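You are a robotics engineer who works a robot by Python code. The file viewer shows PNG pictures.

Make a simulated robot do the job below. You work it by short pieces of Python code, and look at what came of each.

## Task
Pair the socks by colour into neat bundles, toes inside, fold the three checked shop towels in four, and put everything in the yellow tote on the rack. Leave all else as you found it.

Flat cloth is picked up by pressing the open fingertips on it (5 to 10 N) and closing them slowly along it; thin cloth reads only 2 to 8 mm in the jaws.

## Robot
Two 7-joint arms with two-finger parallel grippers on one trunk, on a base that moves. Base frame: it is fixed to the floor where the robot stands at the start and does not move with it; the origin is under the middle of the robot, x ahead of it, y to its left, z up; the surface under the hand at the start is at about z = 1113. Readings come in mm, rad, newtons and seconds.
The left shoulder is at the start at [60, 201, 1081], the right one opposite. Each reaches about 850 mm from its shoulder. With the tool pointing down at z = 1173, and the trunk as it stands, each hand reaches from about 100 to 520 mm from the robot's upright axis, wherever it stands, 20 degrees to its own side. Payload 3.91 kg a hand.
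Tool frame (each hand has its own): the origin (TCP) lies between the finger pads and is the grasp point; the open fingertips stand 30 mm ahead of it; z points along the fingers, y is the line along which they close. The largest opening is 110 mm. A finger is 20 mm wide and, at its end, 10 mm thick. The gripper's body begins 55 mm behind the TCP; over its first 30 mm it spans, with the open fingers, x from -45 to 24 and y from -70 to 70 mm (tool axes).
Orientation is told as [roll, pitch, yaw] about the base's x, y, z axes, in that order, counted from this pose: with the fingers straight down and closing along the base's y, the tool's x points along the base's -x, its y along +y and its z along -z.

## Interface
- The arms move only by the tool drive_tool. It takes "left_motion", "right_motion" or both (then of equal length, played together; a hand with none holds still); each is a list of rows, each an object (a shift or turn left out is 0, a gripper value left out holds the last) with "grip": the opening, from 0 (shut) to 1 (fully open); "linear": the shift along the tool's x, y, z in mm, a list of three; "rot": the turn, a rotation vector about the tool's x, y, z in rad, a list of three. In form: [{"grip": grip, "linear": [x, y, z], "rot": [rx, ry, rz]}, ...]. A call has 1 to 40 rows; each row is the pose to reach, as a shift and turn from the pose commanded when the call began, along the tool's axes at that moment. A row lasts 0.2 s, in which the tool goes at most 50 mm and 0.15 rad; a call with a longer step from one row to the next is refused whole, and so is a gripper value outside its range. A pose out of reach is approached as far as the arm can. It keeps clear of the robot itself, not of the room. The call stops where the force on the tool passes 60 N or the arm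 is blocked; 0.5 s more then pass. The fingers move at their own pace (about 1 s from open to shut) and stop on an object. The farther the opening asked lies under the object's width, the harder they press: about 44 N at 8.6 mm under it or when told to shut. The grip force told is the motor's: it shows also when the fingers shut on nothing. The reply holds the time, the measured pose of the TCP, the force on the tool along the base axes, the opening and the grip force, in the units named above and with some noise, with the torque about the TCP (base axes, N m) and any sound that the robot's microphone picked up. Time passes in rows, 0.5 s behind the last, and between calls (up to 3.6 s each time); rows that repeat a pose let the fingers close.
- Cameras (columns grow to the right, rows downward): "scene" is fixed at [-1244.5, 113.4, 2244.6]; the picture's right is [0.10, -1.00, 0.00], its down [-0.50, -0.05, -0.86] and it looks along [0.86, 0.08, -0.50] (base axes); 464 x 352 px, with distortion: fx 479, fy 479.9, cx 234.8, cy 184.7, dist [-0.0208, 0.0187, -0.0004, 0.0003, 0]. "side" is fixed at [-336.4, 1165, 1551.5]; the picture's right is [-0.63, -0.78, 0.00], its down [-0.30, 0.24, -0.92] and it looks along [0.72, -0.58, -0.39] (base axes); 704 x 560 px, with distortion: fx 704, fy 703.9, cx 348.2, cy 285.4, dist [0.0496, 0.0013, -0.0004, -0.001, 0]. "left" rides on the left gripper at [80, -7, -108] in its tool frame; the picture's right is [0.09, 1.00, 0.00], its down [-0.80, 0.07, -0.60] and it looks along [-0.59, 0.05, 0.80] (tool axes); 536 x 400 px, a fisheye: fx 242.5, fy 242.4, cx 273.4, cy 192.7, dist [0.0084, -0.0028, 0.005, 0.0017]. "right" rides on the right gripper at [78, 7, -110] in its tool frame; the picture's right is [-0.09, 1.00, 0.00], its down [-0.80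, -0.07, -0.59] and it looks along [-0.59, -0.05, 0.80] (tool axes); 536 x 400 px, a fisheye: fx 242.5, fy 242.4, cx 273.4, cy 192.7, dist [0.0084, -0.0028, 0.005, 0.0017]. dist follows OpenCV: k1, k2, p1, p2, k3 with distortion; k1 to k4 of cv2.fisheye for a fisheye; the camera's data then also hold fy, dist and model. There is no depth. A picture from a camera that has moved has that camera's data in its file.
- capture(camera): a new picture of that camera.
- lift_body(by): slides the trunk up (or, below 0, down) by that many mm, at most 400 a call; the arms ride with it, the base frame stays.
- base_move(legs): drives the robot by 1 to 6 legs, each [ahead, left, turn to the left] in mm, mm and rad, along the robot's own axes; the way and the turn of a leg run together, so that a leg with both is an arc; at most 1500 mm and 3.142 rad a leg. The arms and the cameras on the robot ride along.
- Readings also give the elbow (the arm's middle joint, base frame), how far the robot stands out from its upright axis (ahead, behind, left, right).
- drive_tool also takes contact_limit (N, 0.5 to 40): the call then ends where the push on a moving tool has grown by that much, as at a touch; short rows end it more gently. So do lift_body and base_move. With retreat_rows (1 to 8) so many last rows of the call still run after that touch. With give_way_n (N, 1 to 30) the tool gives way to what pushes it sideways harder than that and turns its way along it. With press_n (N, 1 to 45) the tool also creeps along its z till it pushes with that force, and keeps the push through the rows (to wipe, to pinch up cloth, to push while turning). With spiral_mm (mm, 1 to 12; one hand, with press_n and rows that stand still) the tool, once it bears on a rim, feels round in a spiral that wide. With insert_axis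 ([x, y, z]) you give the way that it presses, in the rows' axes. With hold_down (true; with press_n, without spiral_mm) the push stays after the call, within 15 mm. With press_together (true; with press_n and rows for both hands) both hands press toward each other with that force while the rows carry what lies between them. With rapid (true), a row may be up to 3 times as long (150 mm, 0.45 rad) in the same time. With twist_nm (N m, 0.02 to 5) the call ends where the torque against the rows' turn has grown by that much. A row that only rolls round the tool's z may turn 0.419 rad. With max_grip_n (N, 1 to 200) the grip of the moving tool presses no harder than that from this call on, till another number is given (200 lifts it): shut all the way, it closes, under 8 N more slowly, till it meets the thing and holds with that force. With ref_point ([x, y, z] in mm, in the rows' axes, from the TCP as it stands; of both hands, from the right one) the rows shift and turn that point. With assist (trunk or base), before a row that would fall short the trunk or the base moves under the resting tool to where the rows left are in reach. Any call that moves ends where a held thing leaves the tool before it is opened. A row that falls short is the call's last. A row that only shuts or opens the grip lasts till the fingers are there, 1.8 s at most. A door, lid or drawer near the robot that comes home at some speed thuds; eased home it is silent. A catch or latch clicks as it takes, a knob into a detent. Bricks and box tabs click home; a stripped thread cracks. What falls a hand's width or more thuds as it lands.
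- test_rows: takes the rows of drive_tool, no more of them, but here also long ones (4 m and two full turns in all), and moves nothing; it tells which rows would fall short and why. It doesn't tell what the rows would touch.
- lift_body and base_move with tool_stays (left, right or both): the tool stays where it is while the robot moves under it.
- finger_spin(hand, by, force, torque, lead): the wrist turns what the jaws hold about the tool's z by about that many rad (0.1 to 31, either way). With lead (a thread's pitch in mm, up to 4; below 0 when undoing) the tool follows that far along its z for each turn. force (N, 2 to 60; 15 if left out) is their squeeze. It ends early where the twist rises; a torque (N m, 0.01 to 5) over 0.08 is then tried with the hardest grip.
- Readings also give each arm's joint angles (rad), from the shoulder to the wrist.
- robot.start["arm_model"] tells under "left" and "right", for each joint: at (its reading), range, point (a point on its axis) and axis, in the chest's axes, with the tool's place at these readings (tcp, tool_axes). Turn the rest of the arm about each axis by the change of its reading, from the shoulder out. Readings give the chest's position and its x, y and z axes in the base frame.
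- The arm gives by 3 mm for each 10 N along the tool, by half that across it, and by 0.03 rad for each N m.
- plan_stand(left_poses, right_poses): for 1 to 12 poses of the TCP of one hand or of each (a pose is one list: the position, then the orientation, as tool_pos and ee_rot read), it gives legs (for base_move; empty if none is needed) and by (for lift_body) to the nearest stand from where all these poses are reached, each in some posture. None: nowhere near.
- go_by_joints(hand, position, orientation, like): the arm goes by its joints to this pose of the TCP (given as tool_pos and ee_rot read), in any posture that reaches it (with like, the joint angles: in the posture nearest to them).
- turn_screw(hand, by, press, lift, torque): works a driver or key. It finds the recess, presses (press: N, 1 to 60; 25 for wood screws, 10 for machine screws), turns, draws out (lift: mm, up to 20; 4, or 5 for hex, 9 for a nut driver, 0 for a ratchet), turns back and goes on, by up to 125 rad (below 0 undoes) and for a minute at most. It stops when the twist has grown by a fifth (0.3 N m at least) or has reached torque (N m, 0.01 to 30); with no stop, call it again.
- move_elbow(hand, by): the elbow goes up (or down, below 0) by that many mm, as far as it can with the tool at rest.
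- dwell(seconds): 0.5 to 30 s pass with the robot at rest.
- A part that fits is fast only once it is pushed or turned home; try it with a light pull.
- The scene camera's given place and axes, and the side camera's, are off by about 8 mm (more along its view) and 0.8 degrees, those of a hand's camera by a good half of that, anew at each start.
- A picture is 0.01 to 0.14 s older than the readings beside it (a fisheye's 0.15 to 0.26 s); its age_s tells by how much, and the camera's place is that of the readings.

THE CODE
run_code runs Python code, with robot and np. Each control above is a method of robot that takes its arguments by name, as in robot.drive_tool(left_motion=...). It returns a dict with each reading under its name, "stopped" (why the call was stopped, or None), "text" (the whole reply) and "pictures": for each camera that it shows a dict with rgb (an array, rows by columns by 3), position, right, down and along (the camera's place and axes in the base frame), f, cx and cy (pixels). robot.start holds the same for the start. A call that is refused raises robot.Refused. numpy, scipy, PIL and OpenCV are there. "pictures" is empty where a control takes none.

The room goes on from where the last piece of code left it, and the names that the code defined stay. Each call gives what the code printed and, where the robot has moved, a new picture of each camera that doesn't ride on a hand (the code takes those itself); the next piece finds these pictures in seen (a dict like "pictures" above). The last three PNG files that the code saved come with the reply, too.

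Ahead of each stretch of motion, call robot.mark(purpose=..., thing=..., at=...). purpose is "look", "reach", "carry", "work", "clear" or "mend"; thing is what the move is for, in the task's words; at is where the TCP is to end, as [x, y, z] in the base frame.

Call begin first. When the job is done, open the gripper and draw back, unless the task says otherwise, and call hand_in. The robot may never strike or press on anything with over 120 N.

Request:
begin()

```text
The code runs in /workdir/runs/start0.
clock: 0.0
left_tool_pos: [303.6, 327.1, 1288.0]
left_ee_rot: [0.0, 0.003, 0.0]
left_ft_force: [0.0, 0.0, 0.0]
left_wrist_torque: [0.0, 0.0, 0.0]
left_finger_gap: 110.0
left_gripper_force: 0.1
left_joint angles: [0.031, -0.157, 0.105, 1.412, -0.353, 1.894, -0.038]
left_elbow: [7.0, 314.0, 1395.0]
right_tool_pos: [307.8, 30.4, 1269.1]
right_ee_rot: [0.0, 0.002, -0.002]
right_ft_force: [0.0, 0.0, 0.0]
right_wrist_torque: [0.0, 0.0, 0.0]
right_finger_gap: 110.0
right_gripper_force: 0.0
right_joint angles: [-1.073, 0.363, -0.164, 1.295, -0.155, 1.766, 0.904]
right_elbow: [117.0, -211.0, 1414.0]
trunk travel left (down, up): [-525.0, 65.0]
robot x, y, heading: [1.0, 3.7, 0.004]
stands out: [360.0, 290.0, 400.0, 300.0]
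chest position: [1.0, 0.8, 1080.8]
chest axes: [[1.0, 0.0, -0.0009], [0.0, 1.0, -0.0008], [0.0009, 0.0008, 1.0]]
at 0 s; pictures: scene, side
```

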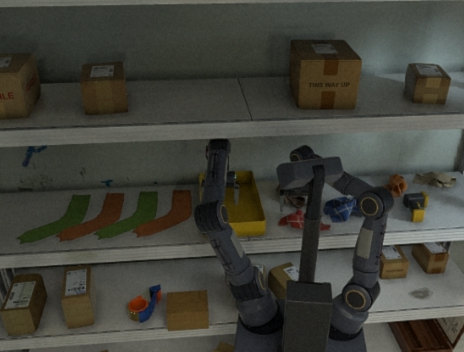

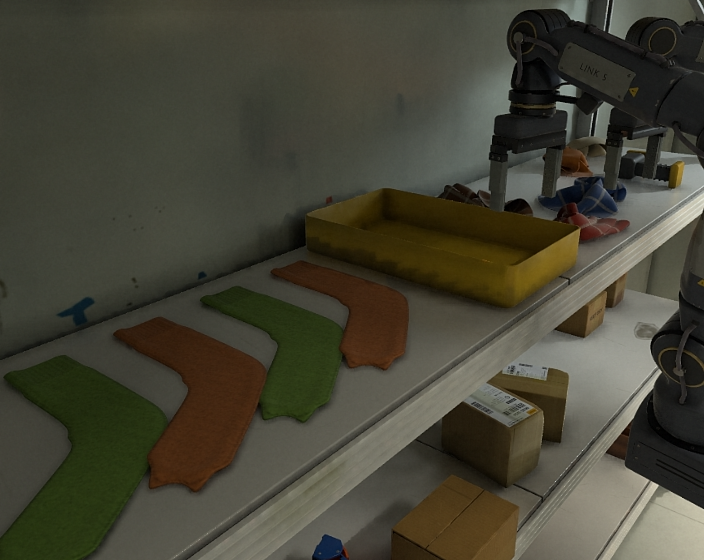

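```python
import os, json
from PIL import Image
print(os.getcwd())
print(robot.start.keys())
for k,v in robot.start.items():
    if k not in('pictures','text'): print(k, v)
for c in ['left','right','scene','side']:
    r=robot.capture(camera=c)
    p=r['pictures'][c]
    print(c,{k:v for k,v in p.items() if k!='rgb'})
    im=Image.fromarray(p['rgb']); s=3 if c=='scene' else 2
    im.resize((im.width*s,im.height*s),Image.LANCZOS).save(f'{c}0.png')
print([m for m in dir(robot) if not m.startswith('_')])
```

```text
/workdir/runs/start0
dict_keys(['stopped', 'text', 'clock', 'left_tool_pos', 'left_ee_rot', 'left_ft_force', 'left_wrist_torque', 'left_finger_gap', 'left_gripper_force', 'left_joint angles', 'left_elbow', 'right_tool_pos', 'right_ee_rot', 'right_ft_force', 'right_wrist_torque', 'right_finger_gap', 'right_gripper_force', 'right_joint angles', 'right_elbow', 'trunk travel left (down, up)', 'robot x, y, heading', 'stands out', 'chest position', 'chest axes', 'pictures', 'arm_model'])
stopped None
clock 0.0
left_tool_pos [303.6, 327.1, 1288.0]
left_ee_rot [0.0, 0.003, 0.0]
left_ft_force [0.0, 0.0, 0.0]
left_wrist_torque [0.0, 0.0, 0.0]
left_finger_gap 110.0
left_gripper_force 0.1
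left_joint angles [0.031, -0.157, 0.105, 1.412, -0.353, 1.894, -0.038]
left_elbow [7.0, 314.0, 1395.0]
right_tool_pos [307.8, 30.4, 1269.1]
right_ee_rot [0.0, 0.002, -0.002]
right_ft_force [0.0, 0.0, 0.0]
right_wrist_torque [0.0, 0.0, 0.0]
right_finger_gap 110.0
right_gripper_force 0.0
right_joint angles [-1.073, 0.363, -0.164, 1.295, -0.155, 1.766, 0.904]
right_elbow [117.0, -211.0, 1414.0]
trunk travel left (down, up) [-525.0, 65.0]
robot x, y, heading [1.0, 3.7, 0.004]
stands out [360.0, 290.0, 400.0, 300.0]
chest position [1.0, 0.8, 1080.8]
chest axes [[1.0, 0.0, -0.0009], [0.0, 1.0, -0.0008], [0.0009, 0.0008, 1.0]]
arm_model {'left': {'at': [0.03211, -0.15743, 0.10507, 1.41249, -0.35221, 1.89403, -0.03892], 'range': [[-2.25147, 2.25147], [-1.46608, 2.05949], [-2.56563, 2.56563], [0.03491, 2.6529], [-2.86234, 2.86234], [-2.00713, 2.00713], [-3.00197, 3.00197]], 'point': [[59.2, 145.5, -150.8], [59.0, 200.6, 0.4], [43.1, 234.4, 94.7], [5.8, 313.2, 314.6], [100.4, 316.9, 346.3], [301.5, 324.8, 413.5], [301.4, 324.9, 343.5]], 'axis': [[-0.0008, 0.3422, 0.9397], [-0.0318, 0.9392, -0.342], [0.1575, -0.3332, -0.9296], [0.0718, 0.9427, -0.3257], [-0.9478, -0.0373, -0.3168], [-0.0398, 0.9992, 0.0015], [0.001, -0.0015, 1.0]], 'slides': [False, False, False, False, False, False, False], 'tcp': [301.3, 325.1, 208.5], 'tool_axes': [[-1.0, -0.0008, 0.001], [-0.0008, 1.0, 0.0015], [-0.001, 0.0015, -1.0]]}, 'right': {'at': [-1.07373, 0.36233, -0.16476, 1.29486, -0.15551, 1.76662, 0.90356], 'range': [[-2.25147, 2.25147], [-1.46608, 2.05949], [-2.56563, 2.56563], [0.03491, 2.6529], [-2.86234, 2.86234], [-2.00713, 2.00713], [-3.00197, 3.00197]], 'point': [[59.2, -146.9, -151.0], [59.0, -202.2, 0.1], [76.1, -205.2, 100.0], [115.9, -212.0, 333.2], [176.6, -135.1, 352.7], [305.5, 28.2, 394.1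], [305.5, 28.3, 324.1]], 'axis': [[0.0008, 0.3436, -0.9391], [-0.8791, 0.4479, 0.1631], [0.1682, -0.0288, 0.9854], [-0.7941, 0.5884, 0.1527], [0.6079, 0.7697, 0.1953], [-0.7849, 0.6196, 0.0008], [-0.0002, 0.0011, -1.0]], 'slides': [False, False, False, False, False, False, False], 'tcp': [305.5, 28.4, 189.1], 'tool_axes': [[-1.0, 0.0011, 0.0002], [0.0011, 1.0, 0.0011], [-0.0002, 0.0011, -1.0]]}}
left {'position': array([ 223.5,  320.2, 1397.2]), 'right': array([-0.0894,  0.9959,  0.001 ]), 'down': array([0.8023, 0.0713, 0.5927]), 'along': array([ 0.5902,  0.0538, -0.8055]), 'f': 242.5, 'cx': 273.4, 'cy': 192.7, 'fy': 242.4, 'dist': array([ 0.0084, -0.0028,  0.005 ,  0.0017]), 'model': 'fisheye', 'age_s': 0.248}
right {'position': array([ 229.9,   37.2, 1379.9]), 'right': array([8.87e-02, 9.96e-01, 3.00e-04]), 'down': array([ 0.8018, -0.0715,  0.5934]), 'along': array([ 0.5911, -0.0524, -0.805 ]), 'f': 242.5, 'cx': 273.4, 'cy': 192.7, 'fy': 242.4, 'dist': array([ 0.0084, -0.0028,  0.005 ,  0.0017]), 'model': 'fisheye', 'age_s': 0.249}
scene {'position': array([-1244.5,   113.4,  2244.6]), 'right': array([ 0.0972, -0.9953,  0.    ]), 'down': array([-0.5026, -0.0491, -0.8632]), 'along': array([ 0.8591,  0.0839, -0.5049]), 'f': 479.0, 'cx': 234.8, 'cy': 184.7, 'fy': 479.9, 'dist': array([-0.0208,  0.0187, -0.0004,  0.0003,  0.    ]), 'model': 'radial', 'age_s': 0.106}
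side {'position': array([-336.4, 1165. , 1551.5]), 'right': array([-0.626 , -0.7798,  0.    ]), 'down': array([-0.3014,  0.242 , -0.9223]), 'along': array([ 0.7192, -0.5774, -0.3866]), 'f': 704.0, 'cx': 348.2, 'cy': 285.4, 'fy': 703.9, 'dist': array([ 0.0496,  0.0013, -0.0004, -0.001 ,  0.    ]), 'model': 'radial', 'age_s': 0.093}
['Refused', 'start']
at 0 s; pictures: right0.png, scene0.png, side0.png
```

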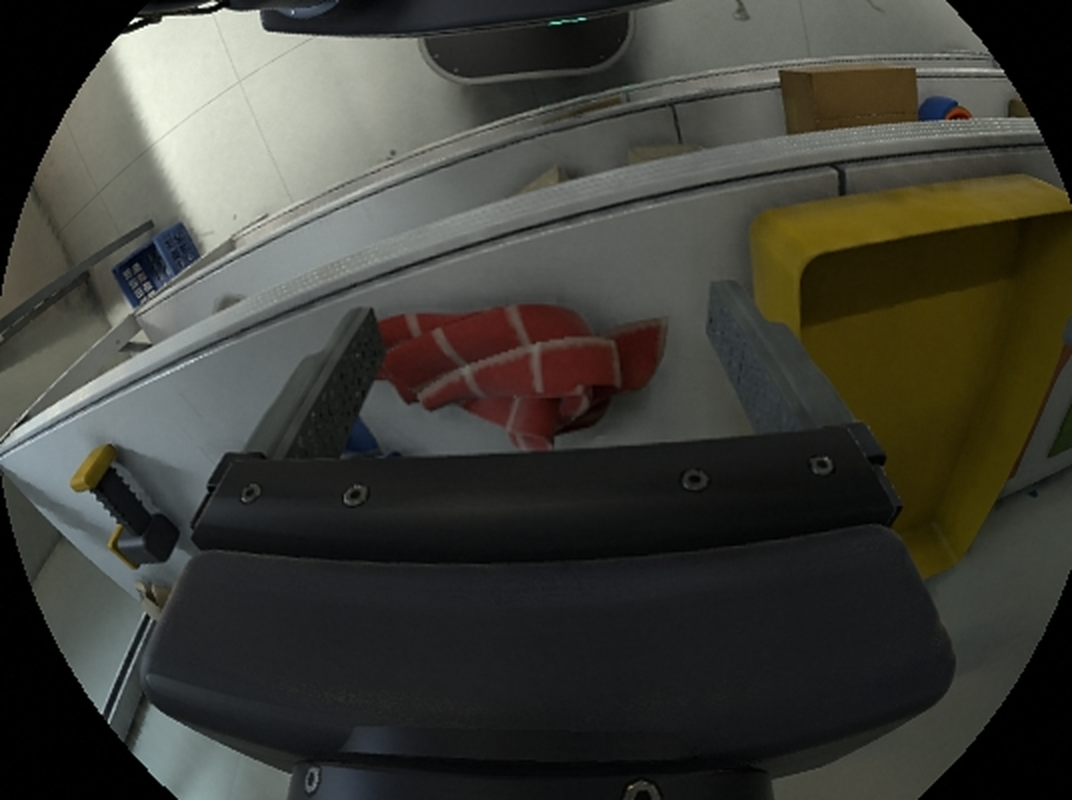

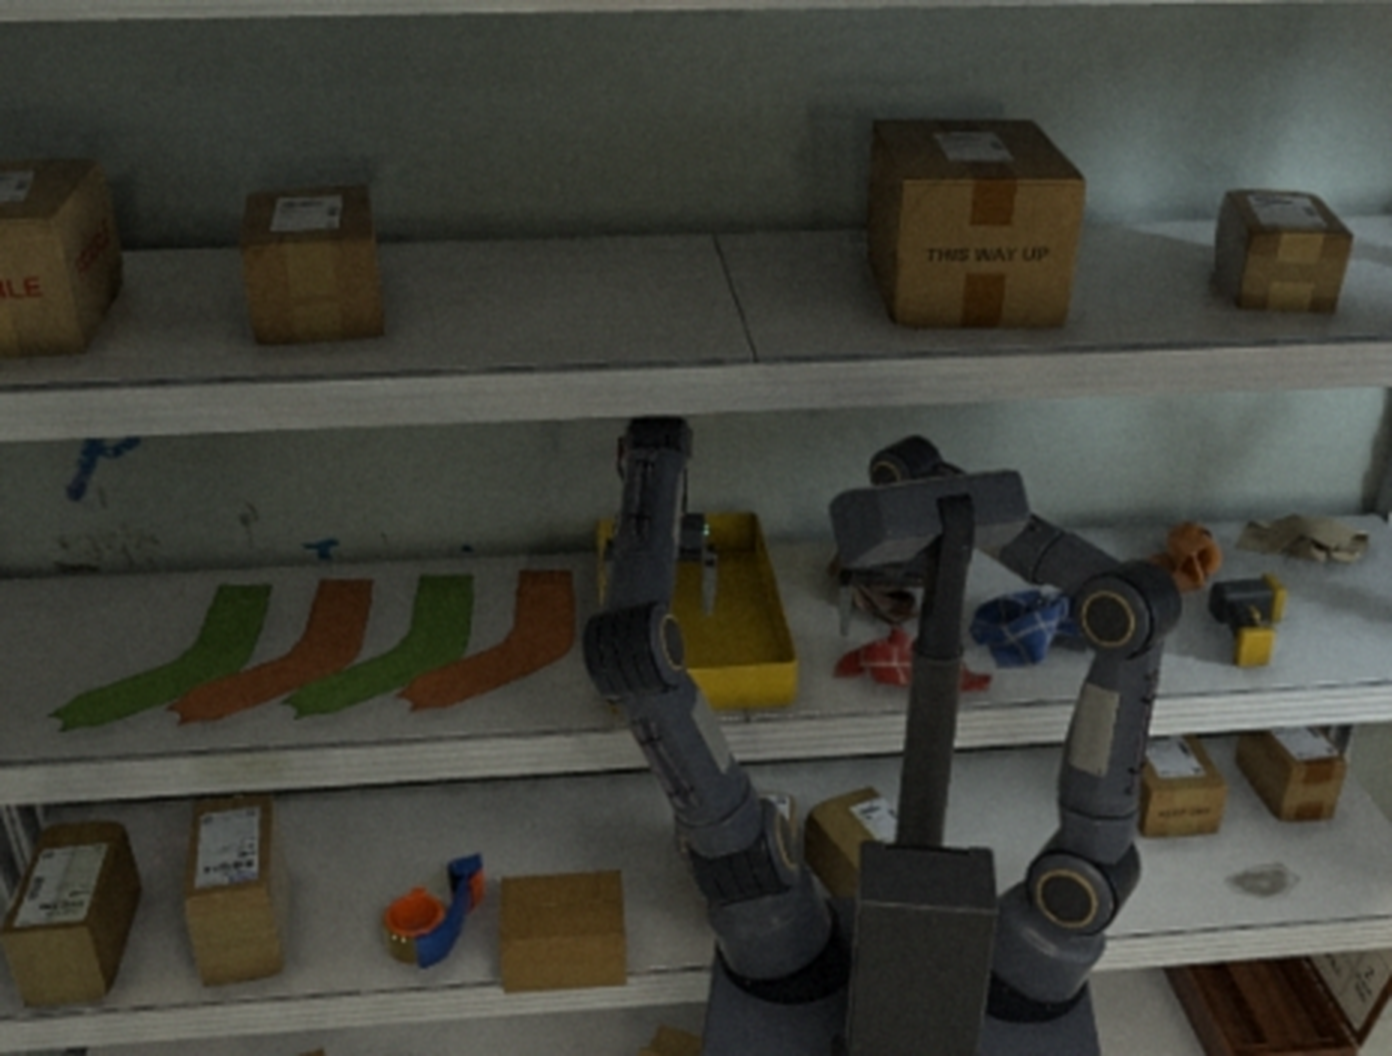

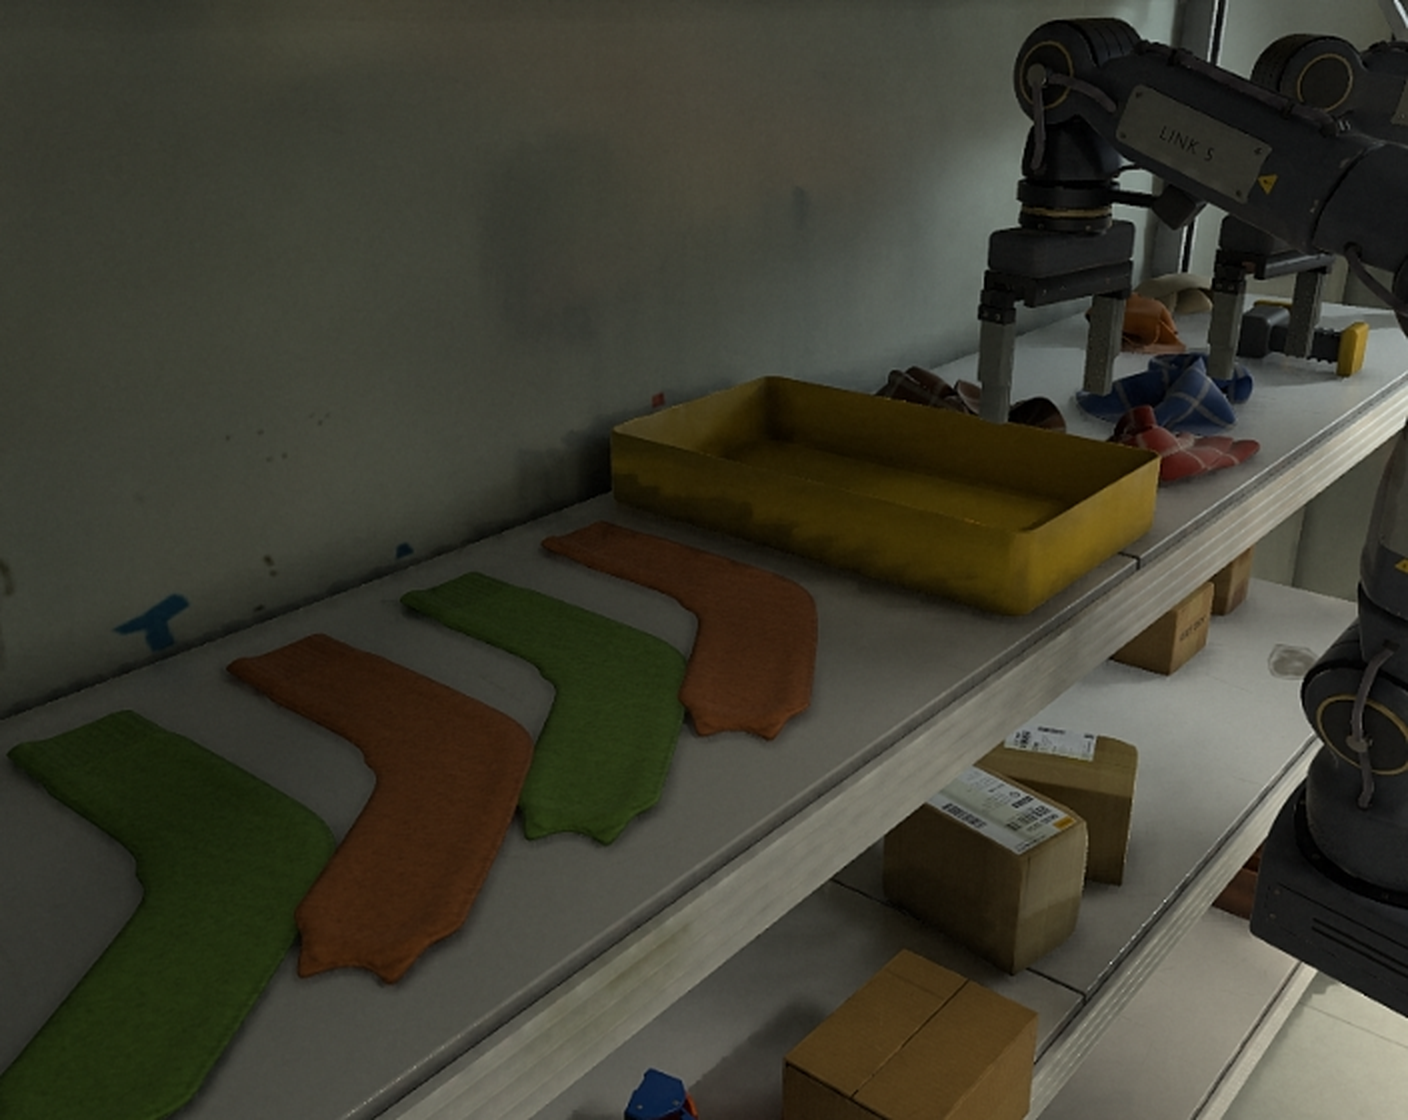

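View /workdir/runs/start0/left0.png

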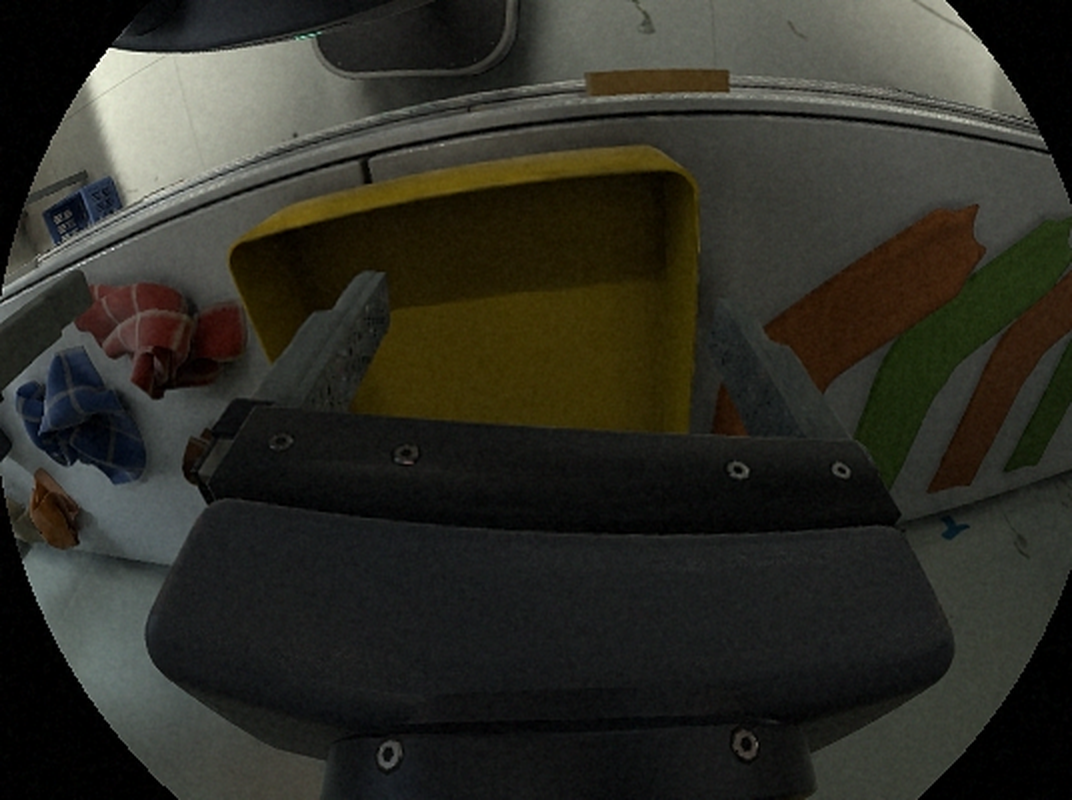

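```python
import cv2
from scipy.spatial.transform import Rotation as R
from PIL import ImageDraw
ZS=1113.
def proj(p,P):
    P=np.asarray(P,float); d=P-np.asarray(p['position'])
    x=d@np.asarray(p['right']); y=d@np.asarray(p['down']); z=d@np.asarray(p['along'])
    k=p['dist']
    if p['model']=='fisheye':
        r=np.hypot(x,y); th=np.arctan2(r,z)
        td=th*(1+k[0]*th**2+k[1]*th**4+k[2]*th**6+k[3]*th**8)
        s=td/np.maximum(r,1e-9); u=x*s; v=y*s
        bad=th>1.3
    else:
        a=x/z;b=y/z;r2=a*a+b*b
        q=1+k[0]*r2+k[1]*r2**2+k[4]*r2**3
        u=a*q+2*k[2]*a*b+k[3]*(r2+2*a*a); v=b*q+k[2]*(r2+2*b*b)+2*k[3]*a*b
        bad=(z<=0)|(r2>1.5)
    U=np.where(bad,-1e4,u*p['f']+p['cx']); V=np.where(bad,-1e4,v*p['fy']+p['cy'])
    return np.stack([U,V],-1)
def ray(p,uv):
    uv=np.asarray(uv,float).reshape(-1,1,2)
    K=np.array([[p['f'],0,p['cx']],[0,p['fy'],p['cy']],[0,0,1]])
    if p['model']=='fisheye': n=cv2.fisheye.undistortPoints(uv,K,np.asarray(p['dist'],float))
    else: n=cv2.undistortPoints(uv,K,np.asarray(p['dist'],float))
    n=n.reshape(-1,2)
    d=n[:,:1]*np.asarray(p['right'])+n[:,1:]*np.asarray(p['down'])+np.asarray(p['along'])
    return d/np.linalg.norm(d,axis=1,keepdims=True)
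def onz(p,uv,z=ZS):
    d=ray(p,uv); o=np.asarray(p['position']); t=(z-o[2])/d[:,2]
    return o+d*t[:,None]
def tri(*pairs):
    A=np.zeros((3,3));b=np.zeros(3);L=[]
    for p,uv in pairs:
        d=ray(p,uv)[0];o=np.asarray(p['position']);M=np.eye(3)-np.outer(d,d);A+=M;b+=M@o;L.append((M,o))
    X=np.linalg.solve(A,b)
    return X,[float(np.linalg.norm(M@(X-o))) for M,o in L]
def gam(a,g=0.7,gain=1.15):
    return np.clip(255*gain*(a/255.)**g,0,255).astype(np.uint8)
def ortho(p,xr,yr,z=ZS,s=1.5,name=None,grid=50,g=0.7):
    # picture: up=+x, left=+y
    xs=np.arange(xr[1],xr[0],-1/s); ys=np.arange(yr[1],yr[0],-1/s)
    X,Y=np.meshgrid(xs,ys,indexing='ij')
    uv=proj(p,np.stack([X,Y,np.full_like(X,z)],-1)).astype(np.float32)
    im=cv2.remap(p['rgb'],uv[...,0],uv[...,1],cv2.INTER_CUBIC)
    im=Image.fromarray(gam(im,g))
    if grid:
        d=ImageDraw.Draw(im,'RGBA')
        for x in range(int(np.ceil(xr[0]/grid))*grid,int(xr[1])+1,grid):
            v=(xr[1]-x)*s; d.line([0,v,im.width,v],fill=(255,255,255,50)); d.text((2,v-11),str(x),fill=(255,255,0,255))
        for y in range(int(np.ceil(yr[0]/grid))*grid,int(yr[1])+1,grid):
            u=(yr[1]-y)*s; d.line([u,0,u,im.height],fill=(255,255,255,50)); d.text((u+2,2),str(y),fill=(0,255,255,255))
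    if name: im.save(name)
    return im
def cap(c,n=1):
    ps=[robot.capture(camera=c)['pictures'][c] for i in range(n)]
    p=dict(ps[-1]); p['rgb']=np.mean([q['rgb'] for q in ps],0).round().astype(np.uint8)
    return p
def show(p,name,box=None,s=2,g=0.7):
    im=Image.fromarray(gam(p['rgb'],g))
    if box: im=im.crop(box)
    im=im.resize((int(im.width*s),int(im.height*s)),Image.LANCZOS); im.save(name); return im
P0={c:cap(c,4) for c in ['scene','side','left','right']}
ortho(P0['scene'],(150,800),(-800,1400),s=0.85,name='a.png',grid=100)
ortho(P0['side'],(150,800),(-300,1200),s=1.2,name='b.png')
ortho(P0['left'],(150,800),(-500,1100),s=1.1,name='c.png')
print(robot.capture(camera='side')['text'])
```

```text
taken
at 0 s; pictures: a.png, b.png, c.png
```

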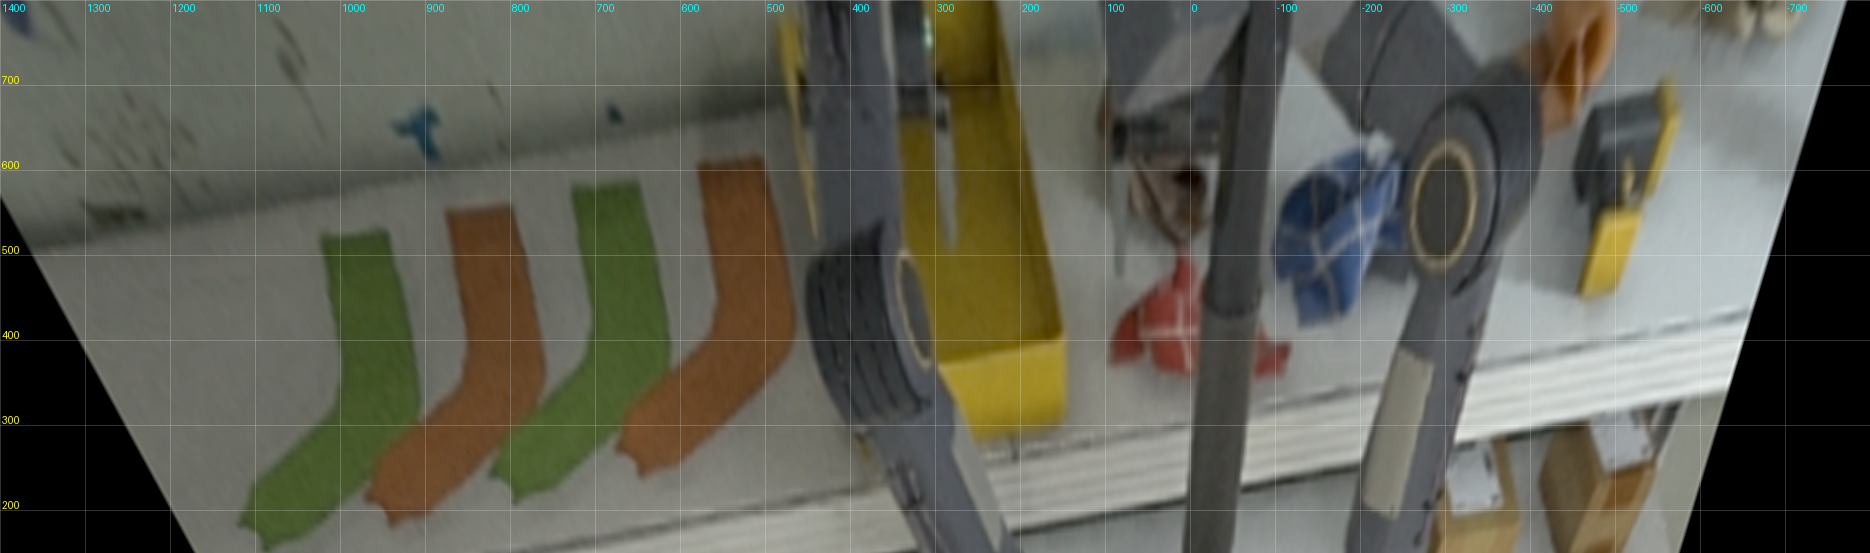

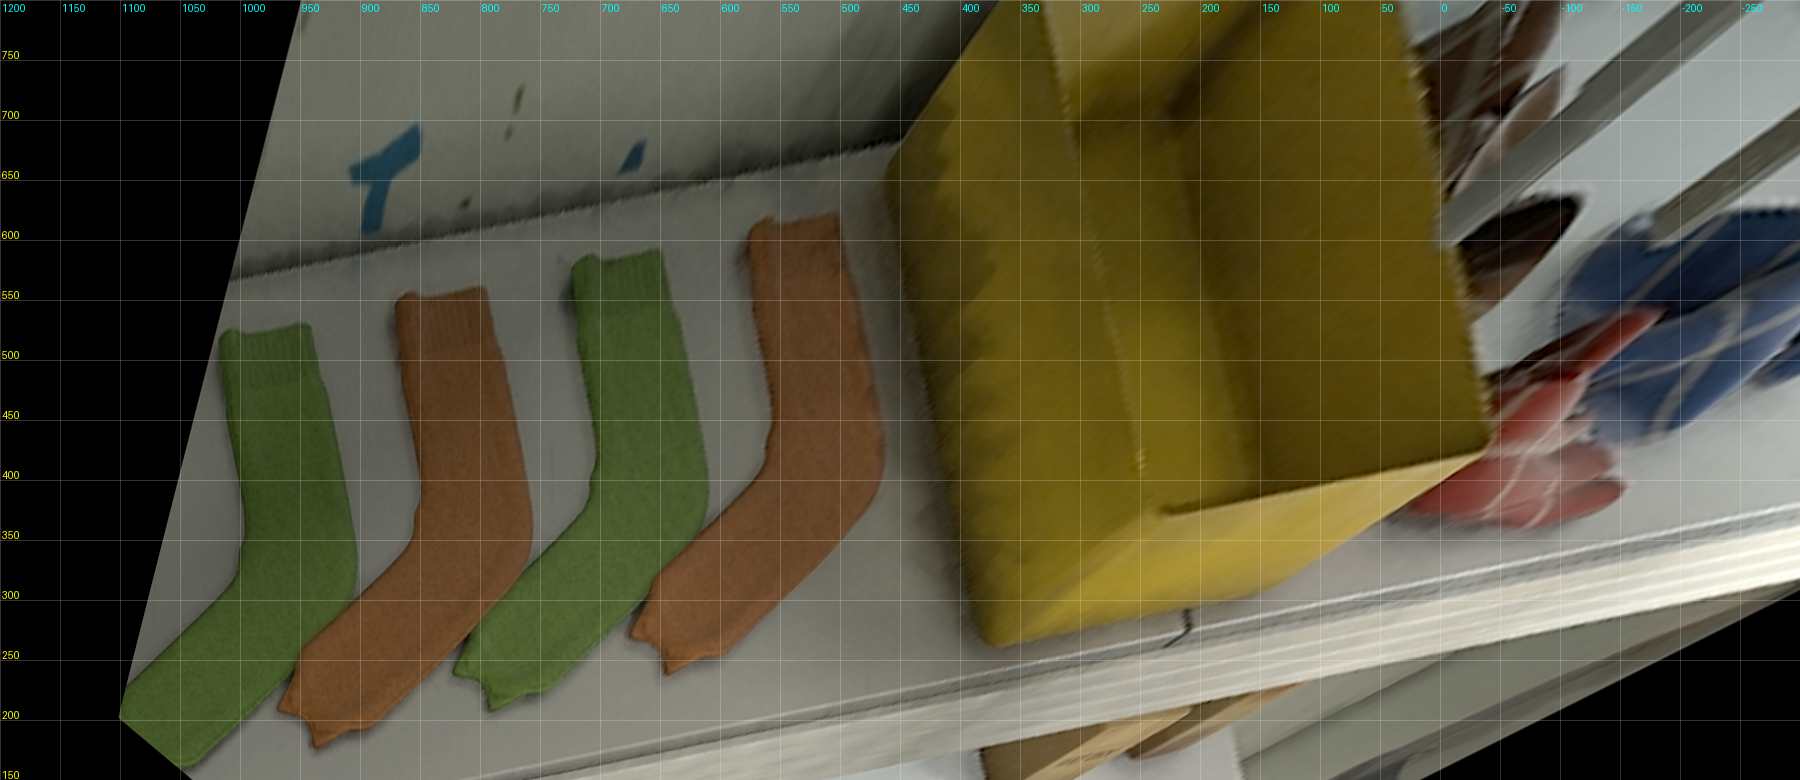

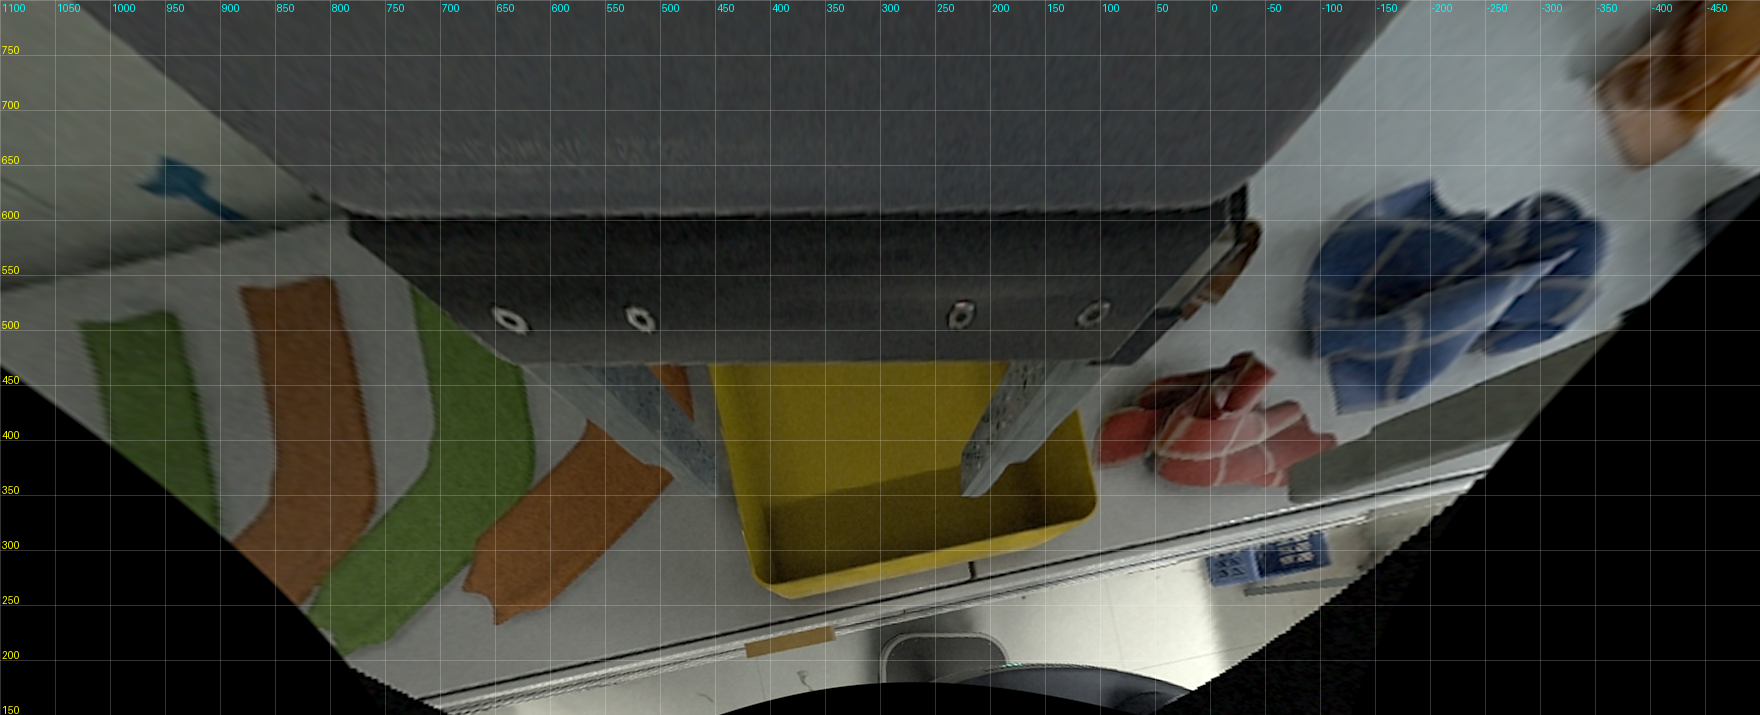

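```python
show(P0['side'],'a.png',(420,120,660,260),s=6)
show(P0['scene'],'b.png',(260,150,464,250),s=7)
show(P0['left'],'c.png',(0,120,140,290),s=6)
TH=np.radians(12)
U=np.array([np.cos(TH),np.sin(TH),0]);V=np.array([-np.sin(TH),np.cos(TH),0])
def onu(p,uv,u):
    d=ray(p,uv);o=np.asarray(p['position']);t=(u-o@U)/(d@U);return o+d*t[:,None]
sc=P0['scene']
for nm,pts in dict(work_top=[(0,765),(700,733),(1390,690)],work_bot=[(0,805),(700,770),(1390,718)],up_top=[(0,392),(700,367),(1390,337)],up_bot=[(0,442),(700,413),(1390,386)],low_top=[(0,1018),(650,975),(1390,925)]).items():
    q=np.array(pts)/3-1/3
    print(nm,np.round(onu(sc,q,300)),np.round(onz(sc,q)@U))
```

```text
work_top [[  68. 1124. 1121.]
 [ 250.  266. 1097.]
 [ 449. -669. 1088.]] [311. 279. 268.]
work_bot [[  65. 1138. 1058.]
 [ 250.  267. 1036.]
 [ 452. -681. 1039.]] [231. 205. 209.]
up_top [[  93. 1007. 1618.]
 [ 250.  265. 1611.]
 [ 421. -539. 1611.]] [1505. 1472. 1472.]
up_bot [[  90. 1021. 1559.]
 [ 250.  266. 1554.]
 [ 425. -555. 1547.]] [1273. 1254. 1229.]
low_top [[  46. 1227.  684.]
 [ 235.  339.  664.]
 [ 473. -783.  633.]] [-110. -125. -145.]
at 0 s; pictures: a.png, b.png, c.png
```

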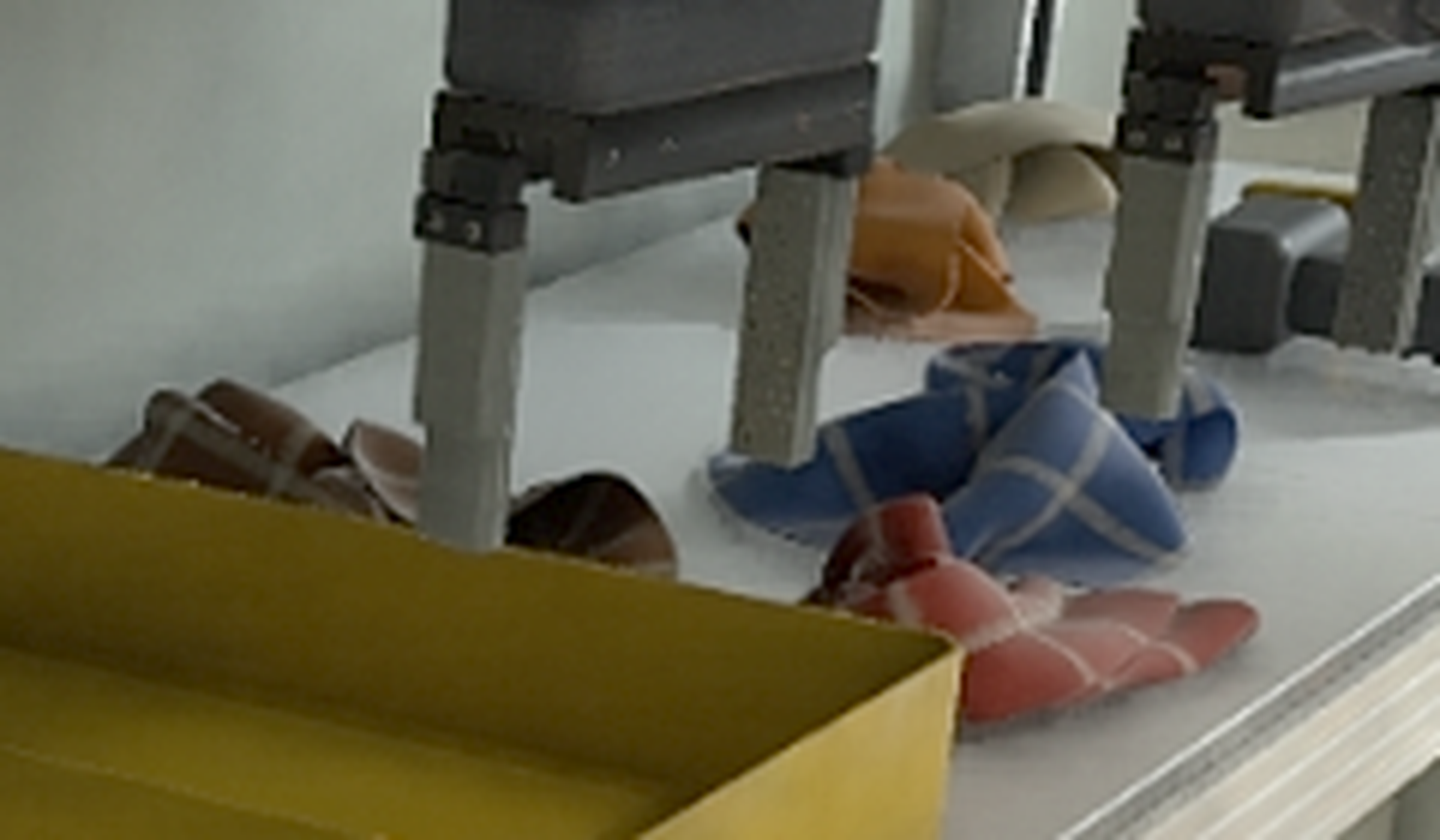

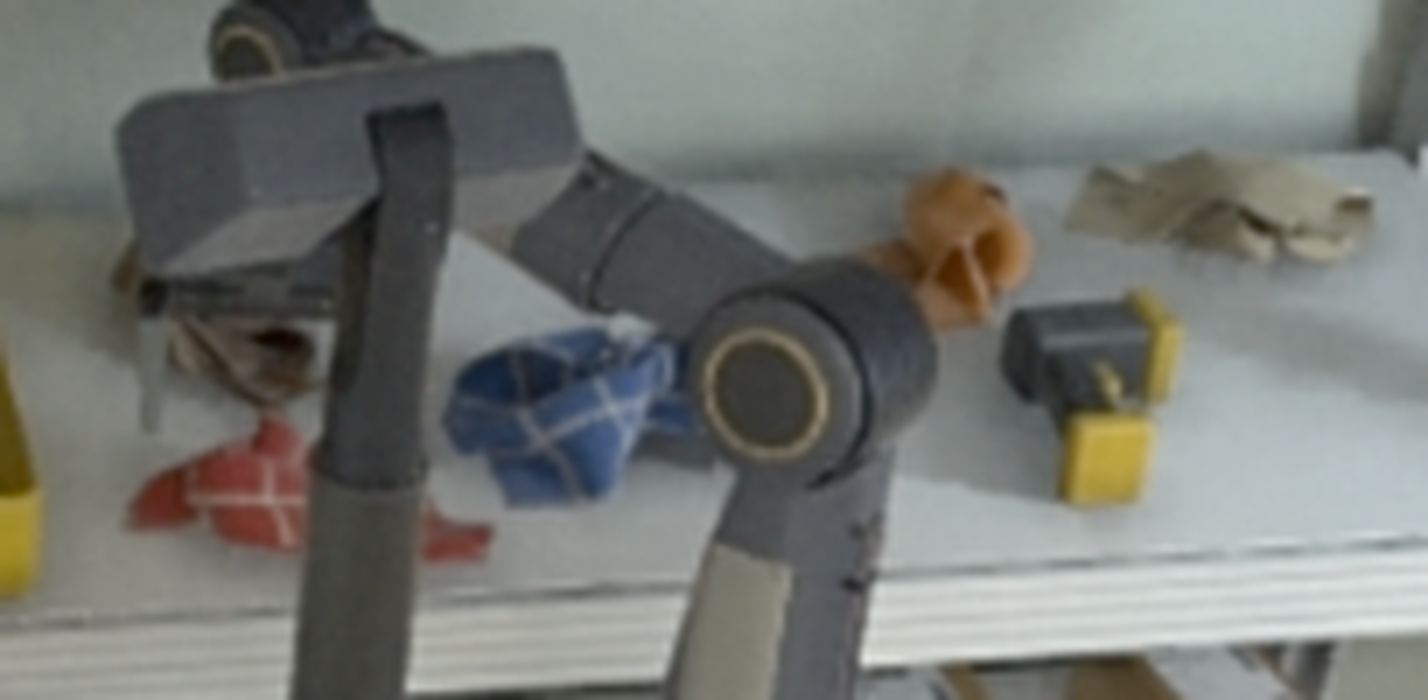

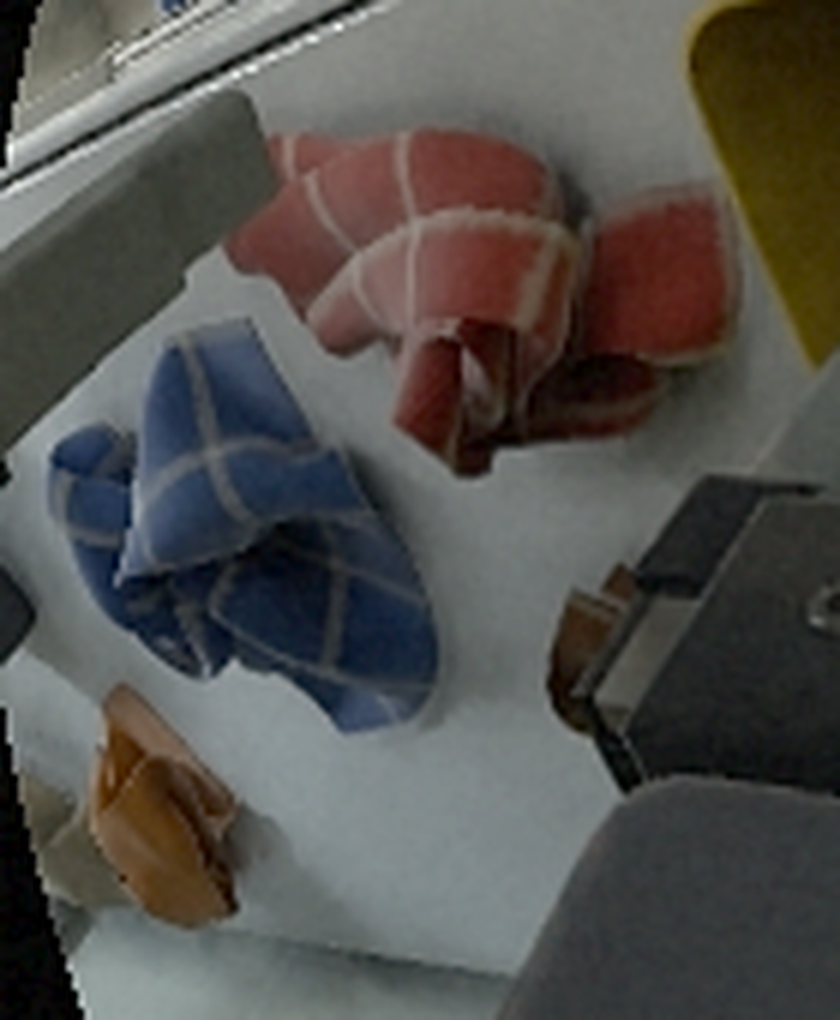

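```python
show(P0['left'],'a.png',(40,0,400,100),s=4)
show(P0['right'],'b.png',(60,0,420,100),s=4)
for nm,pts in dict(work_back=[(0,578),(500,556),(1350,517)],up_back=[(150,250),(700,232),(1350,215)],top2=[(0,20),(700,10),(1300,0)]).items():
    q=np.array(pts)/3-1/3
    print(nm,np.round(onu(sc,q,760)),np.round(onu(sc,q,300)))
for z in (0,100,200,300):
    print(z,np.round(onz(P0['left'],np.array([(360,76),(460,76),(518,30),(315,40)])/2,z)).tolist(),np.round(onz(P0['right'],np.array([(470,83),(590,73),(635,25),(420,45)])/2,z)).tolist())
print(robot.plan_stand(left_poses=[[600,200,1143,0,0,0]]))
```

```text
work_back [[ 490. 1352. 1124.]
 [ 645.  619. 1114.]
 [ 936. -750. 1097.]] [[  81. 1061. 1388.]
 [ 200.  500. 1380.]
 [ 423. -547. 1367.]]
up_back [[ 555. 1045. 1622.]
 [ 711.  312. 1619.]
 [ 911. -630. 1611.]] [[ 131.  825. 1768.]
 [ 250.  265. 1766.]
 [ 403. -455. 1760.]]
top2 [[ 529. 1167. 1921.]
 [ 711.  311. 1914.]
 [ 881. -490. 1913.]] [[ 111.  919. 1997.]
 [ 250.  265. 1992.]
 [ 381. -348. 1991.]]
0 [[227.0, -201.0, 0.0], [233.0, 87.0, 0.0], [96.0, 234.0, 0.0], [107.0, -341.0, 0.0]] [[224.0, -168.0, 0.0], [228.0, 153.0, 0.0], [96.0, 281.0, 0.0], [92.0, -289.0, 0.0]]
100 [[227.0, -163.0, 100.0], [233.0, 104.0, 100.0], [105.0, 240.0, 100.0], [115.0, -294.0, 100.0]] [[224.0, -153.0, 100.0], [229.0, 144.0, 100.0], [106.0, 263.0, 100.0], [102.0, -265.0, 100.0]]
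200 [[226.0, -126.0, 200.0], [232.0, 120.0, 200.0], [114.0, 246.0, 200.0], [124.0, -247.0, 200.0]] [[225.0, -138.0, 200.0], [229.0, 136.0, 200.0], [116.0, 246.0, 200.0], [112.0, -242.0, 200.0]]
300 [[226.0, -89.0, 300.0], [231.0, 137.0, 300.0], [123.0, 253.0, 300.0], [132.0, -199.0, 300.0]] [[225.0, -123.0, 300.0], [229.0, 128.0, 300.0], [125.0, 228.0, 300.0], [122.0, -218.0, 300.0]]
{'stopped': None, 'text': 'legs: [[0.0, 0.0, -0.524]]\nby: 0.0', 'legs': [[0.0, 0.0, -0.524]], 'by': 0.0, 'pictures': {}}
at 0 s; pictures: scene, side, a.png, b.png
```

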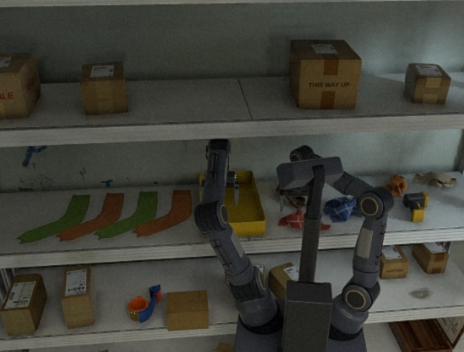

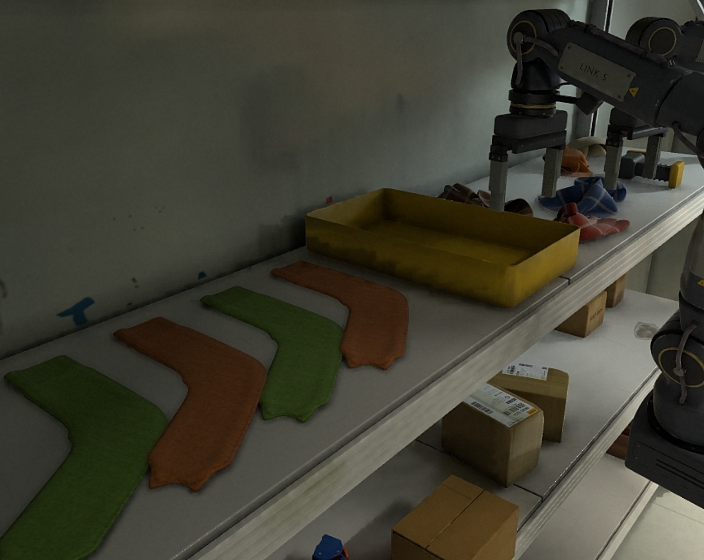

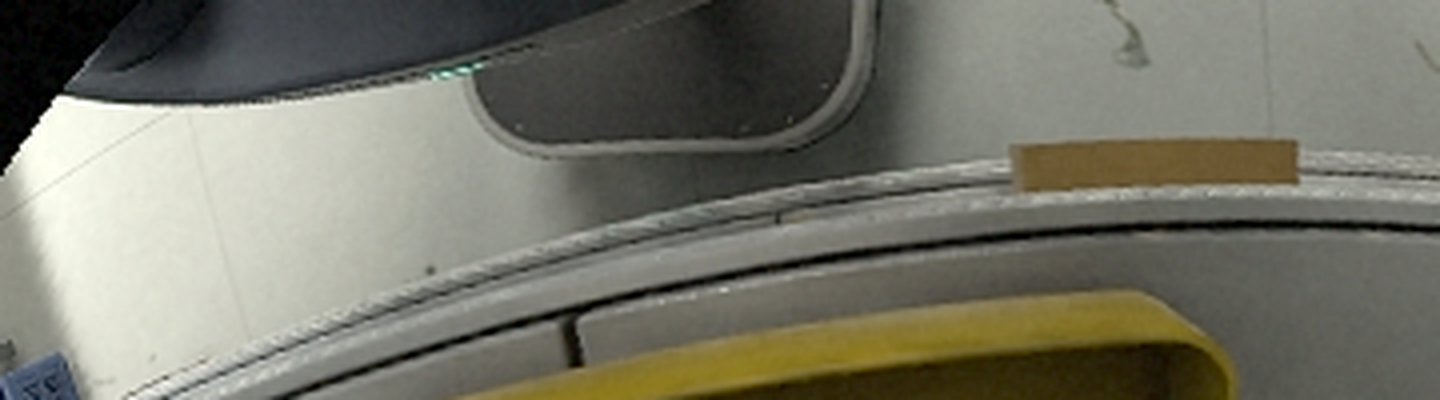

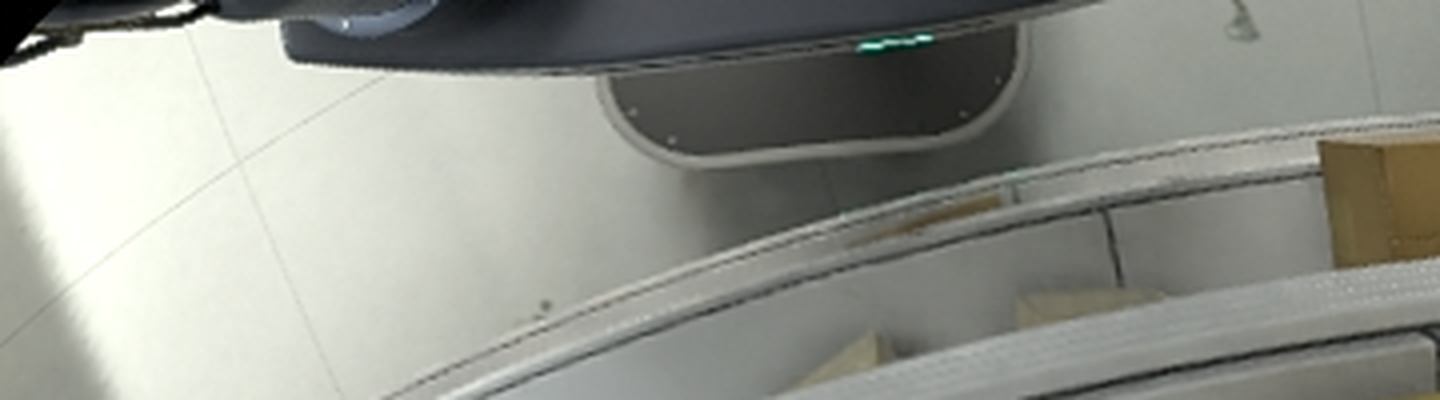

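```python
from scipy.interpolate import PchipInterpolator, CubicHermiteSpline
TH=np.radians(12.05)
RZ=R.from_euler('z',TH).as_matrix()
R0=np.diag([-1.,1,-1])
def B(q):  # rack (u,v,h) -> base
    q=np.asarray(q,float); return q@RZ.T+np.array([0,0,ZS])
def K(P):
    return (np.asarray(P,float)-np.array([0,0,ZS]))@RZ
def ori(yaw=0,tilt=0,roll=0):
    # tilt>0: fingers lean forward (away from hand camera side); rack frame
    return R.from_euler('xyz',[roll,-tilt,yaw],degrees=True).as_matrix()@R0
S=dict(robot.start); LOG=[]
def upd(r):
    for k,v in r.items():
        if k not in('pictures',): S[k]=v
    return r
def cur(h):
    return K(S[h+'_tool_pos']), RZ.T@R.from_euler('xyz',S[h+'_ee_rot']).as_matrix()@R0
def ypr(M):
    e=R.from_matrix(M@R0).as_euler('xyz',degrees=True); return np.round([e[2],-e[1],e[0]],1)
def basepose():
    x,y,t=S['robot x, y, heading']; q=K([x,y,ZS]); return q[0],q[1],t-TH
def st():
    for h in('left','right'):
        p,M=cur(h); print(h,'tcp',np.round(p,1),'ytr',ypr(M),'gap',S[h+'_finger_gap'],'gf',S[h+'_gripper_force'],'F',np.round(np.array(S[h+'_ft_force'])@RZ,1),'elbow',np.round(K(S[h+'_elbow'])),'q',np.round(S[h+'_joint angles'],2))
    print('base',np.round(basepose(),3),'t',S['clock'],'trunk',S['trunk travel left (down, up)'],'stopped',S['stopped'])
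def rel(h,p,M):
    p0,M0=cur(h)
    return dict(linear=[float(x) for x in M0.T@(np.asarray(p)-p0)],rot=[float(x) for x in R.from_matrix(M0.T@M).as_rotvec()])
def test(h,poses):
    return robot.test_rows(**{h+'_motion':[rel(h,p,M) for p,M in poses]})['text']
def ortho(p,ur,vr,h=0,s=1.5,name=None,grid=50,g=0.7,gain=1.15):
    xs=np.arange(ur[1],ur[0],-1/s); ys=np.arange(vr[1],vr[0],-1/s)
    X,Y=np.meshgrid(xs,ys,indexing='ij')
    uv=proj(p,B(np.stack([X,Y,np.full_like(X,h)],-1))).astype(np.float32)
    im=cv2.remap(p['rgb'],uv[...,0],uv[...,1],cv2.INTER_CUBIC)
    im=Image.fromarray(gam(im,g,gain))
    if grid:
        d=ImageDraw.Draw(im,'RGBA')
        for x in range(int(np.ceil(ur[0]/grid))*grid,int(ur[1])+1,grid):
            v=(ur[1]-x)*s; d.line([0,v,im.width,v],fill=(255,255,255,45)); d.text((2,v-11),str(x),fill=(255,255,0,255))
        for y in range(int(np.ceil(vr[0]/grid))*grid,int(vr[1])+1,grid):
            u=(vr[1]-y)*s; d.line([u,0,u,im.height],fill=(255,255,255,45)); d.text((u+2,2),str(y),fill=(0,255,255,255))
    if name: im.save(name)
    return im
def onh(p,uv,h=0): return K(onz(p,uv,ZS+h))
ortho(P0['side'],(270,790),(50,1100),h=4,s=1.4,name='a.png')
ortho(P0['left'],(270,790),(50,1100),h=4,s=1.4,name='b.png')
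# reach, robot-relative (robot now faces -12 deg in rack frame)
def rr(x,y,h,yaw,tilt,roll=0):
    return K([x,y,ZS+h]), ori(yaw-12.05,tilt,roll)
for x,y,t in [(560,-200,0),(600,-200,0),(640,-200,0),(640,-200,15),(680,-200,15),(680,-200,30),(640,80,15),(640,80,25),(680,80,30),(640,160,30)]:
    print(x,y,t,test('right',[rr(x,y,30,0,t)]))
```

```text
560 -200 0 every row is in reach
600 -200 0 every row is in reach
640 -200 0 every row is in reach
640 -200 15 every row is in reach
680 -200 15 every row is in reach
680 -200 30 every row is in reach
640 80 15 every row is in reach
640 80 25 every row is in reach
680 80 30 every row is in reach
640 160 30 every row is in reach
at 0 s; pictures: scene, side, a.png, b.png
```

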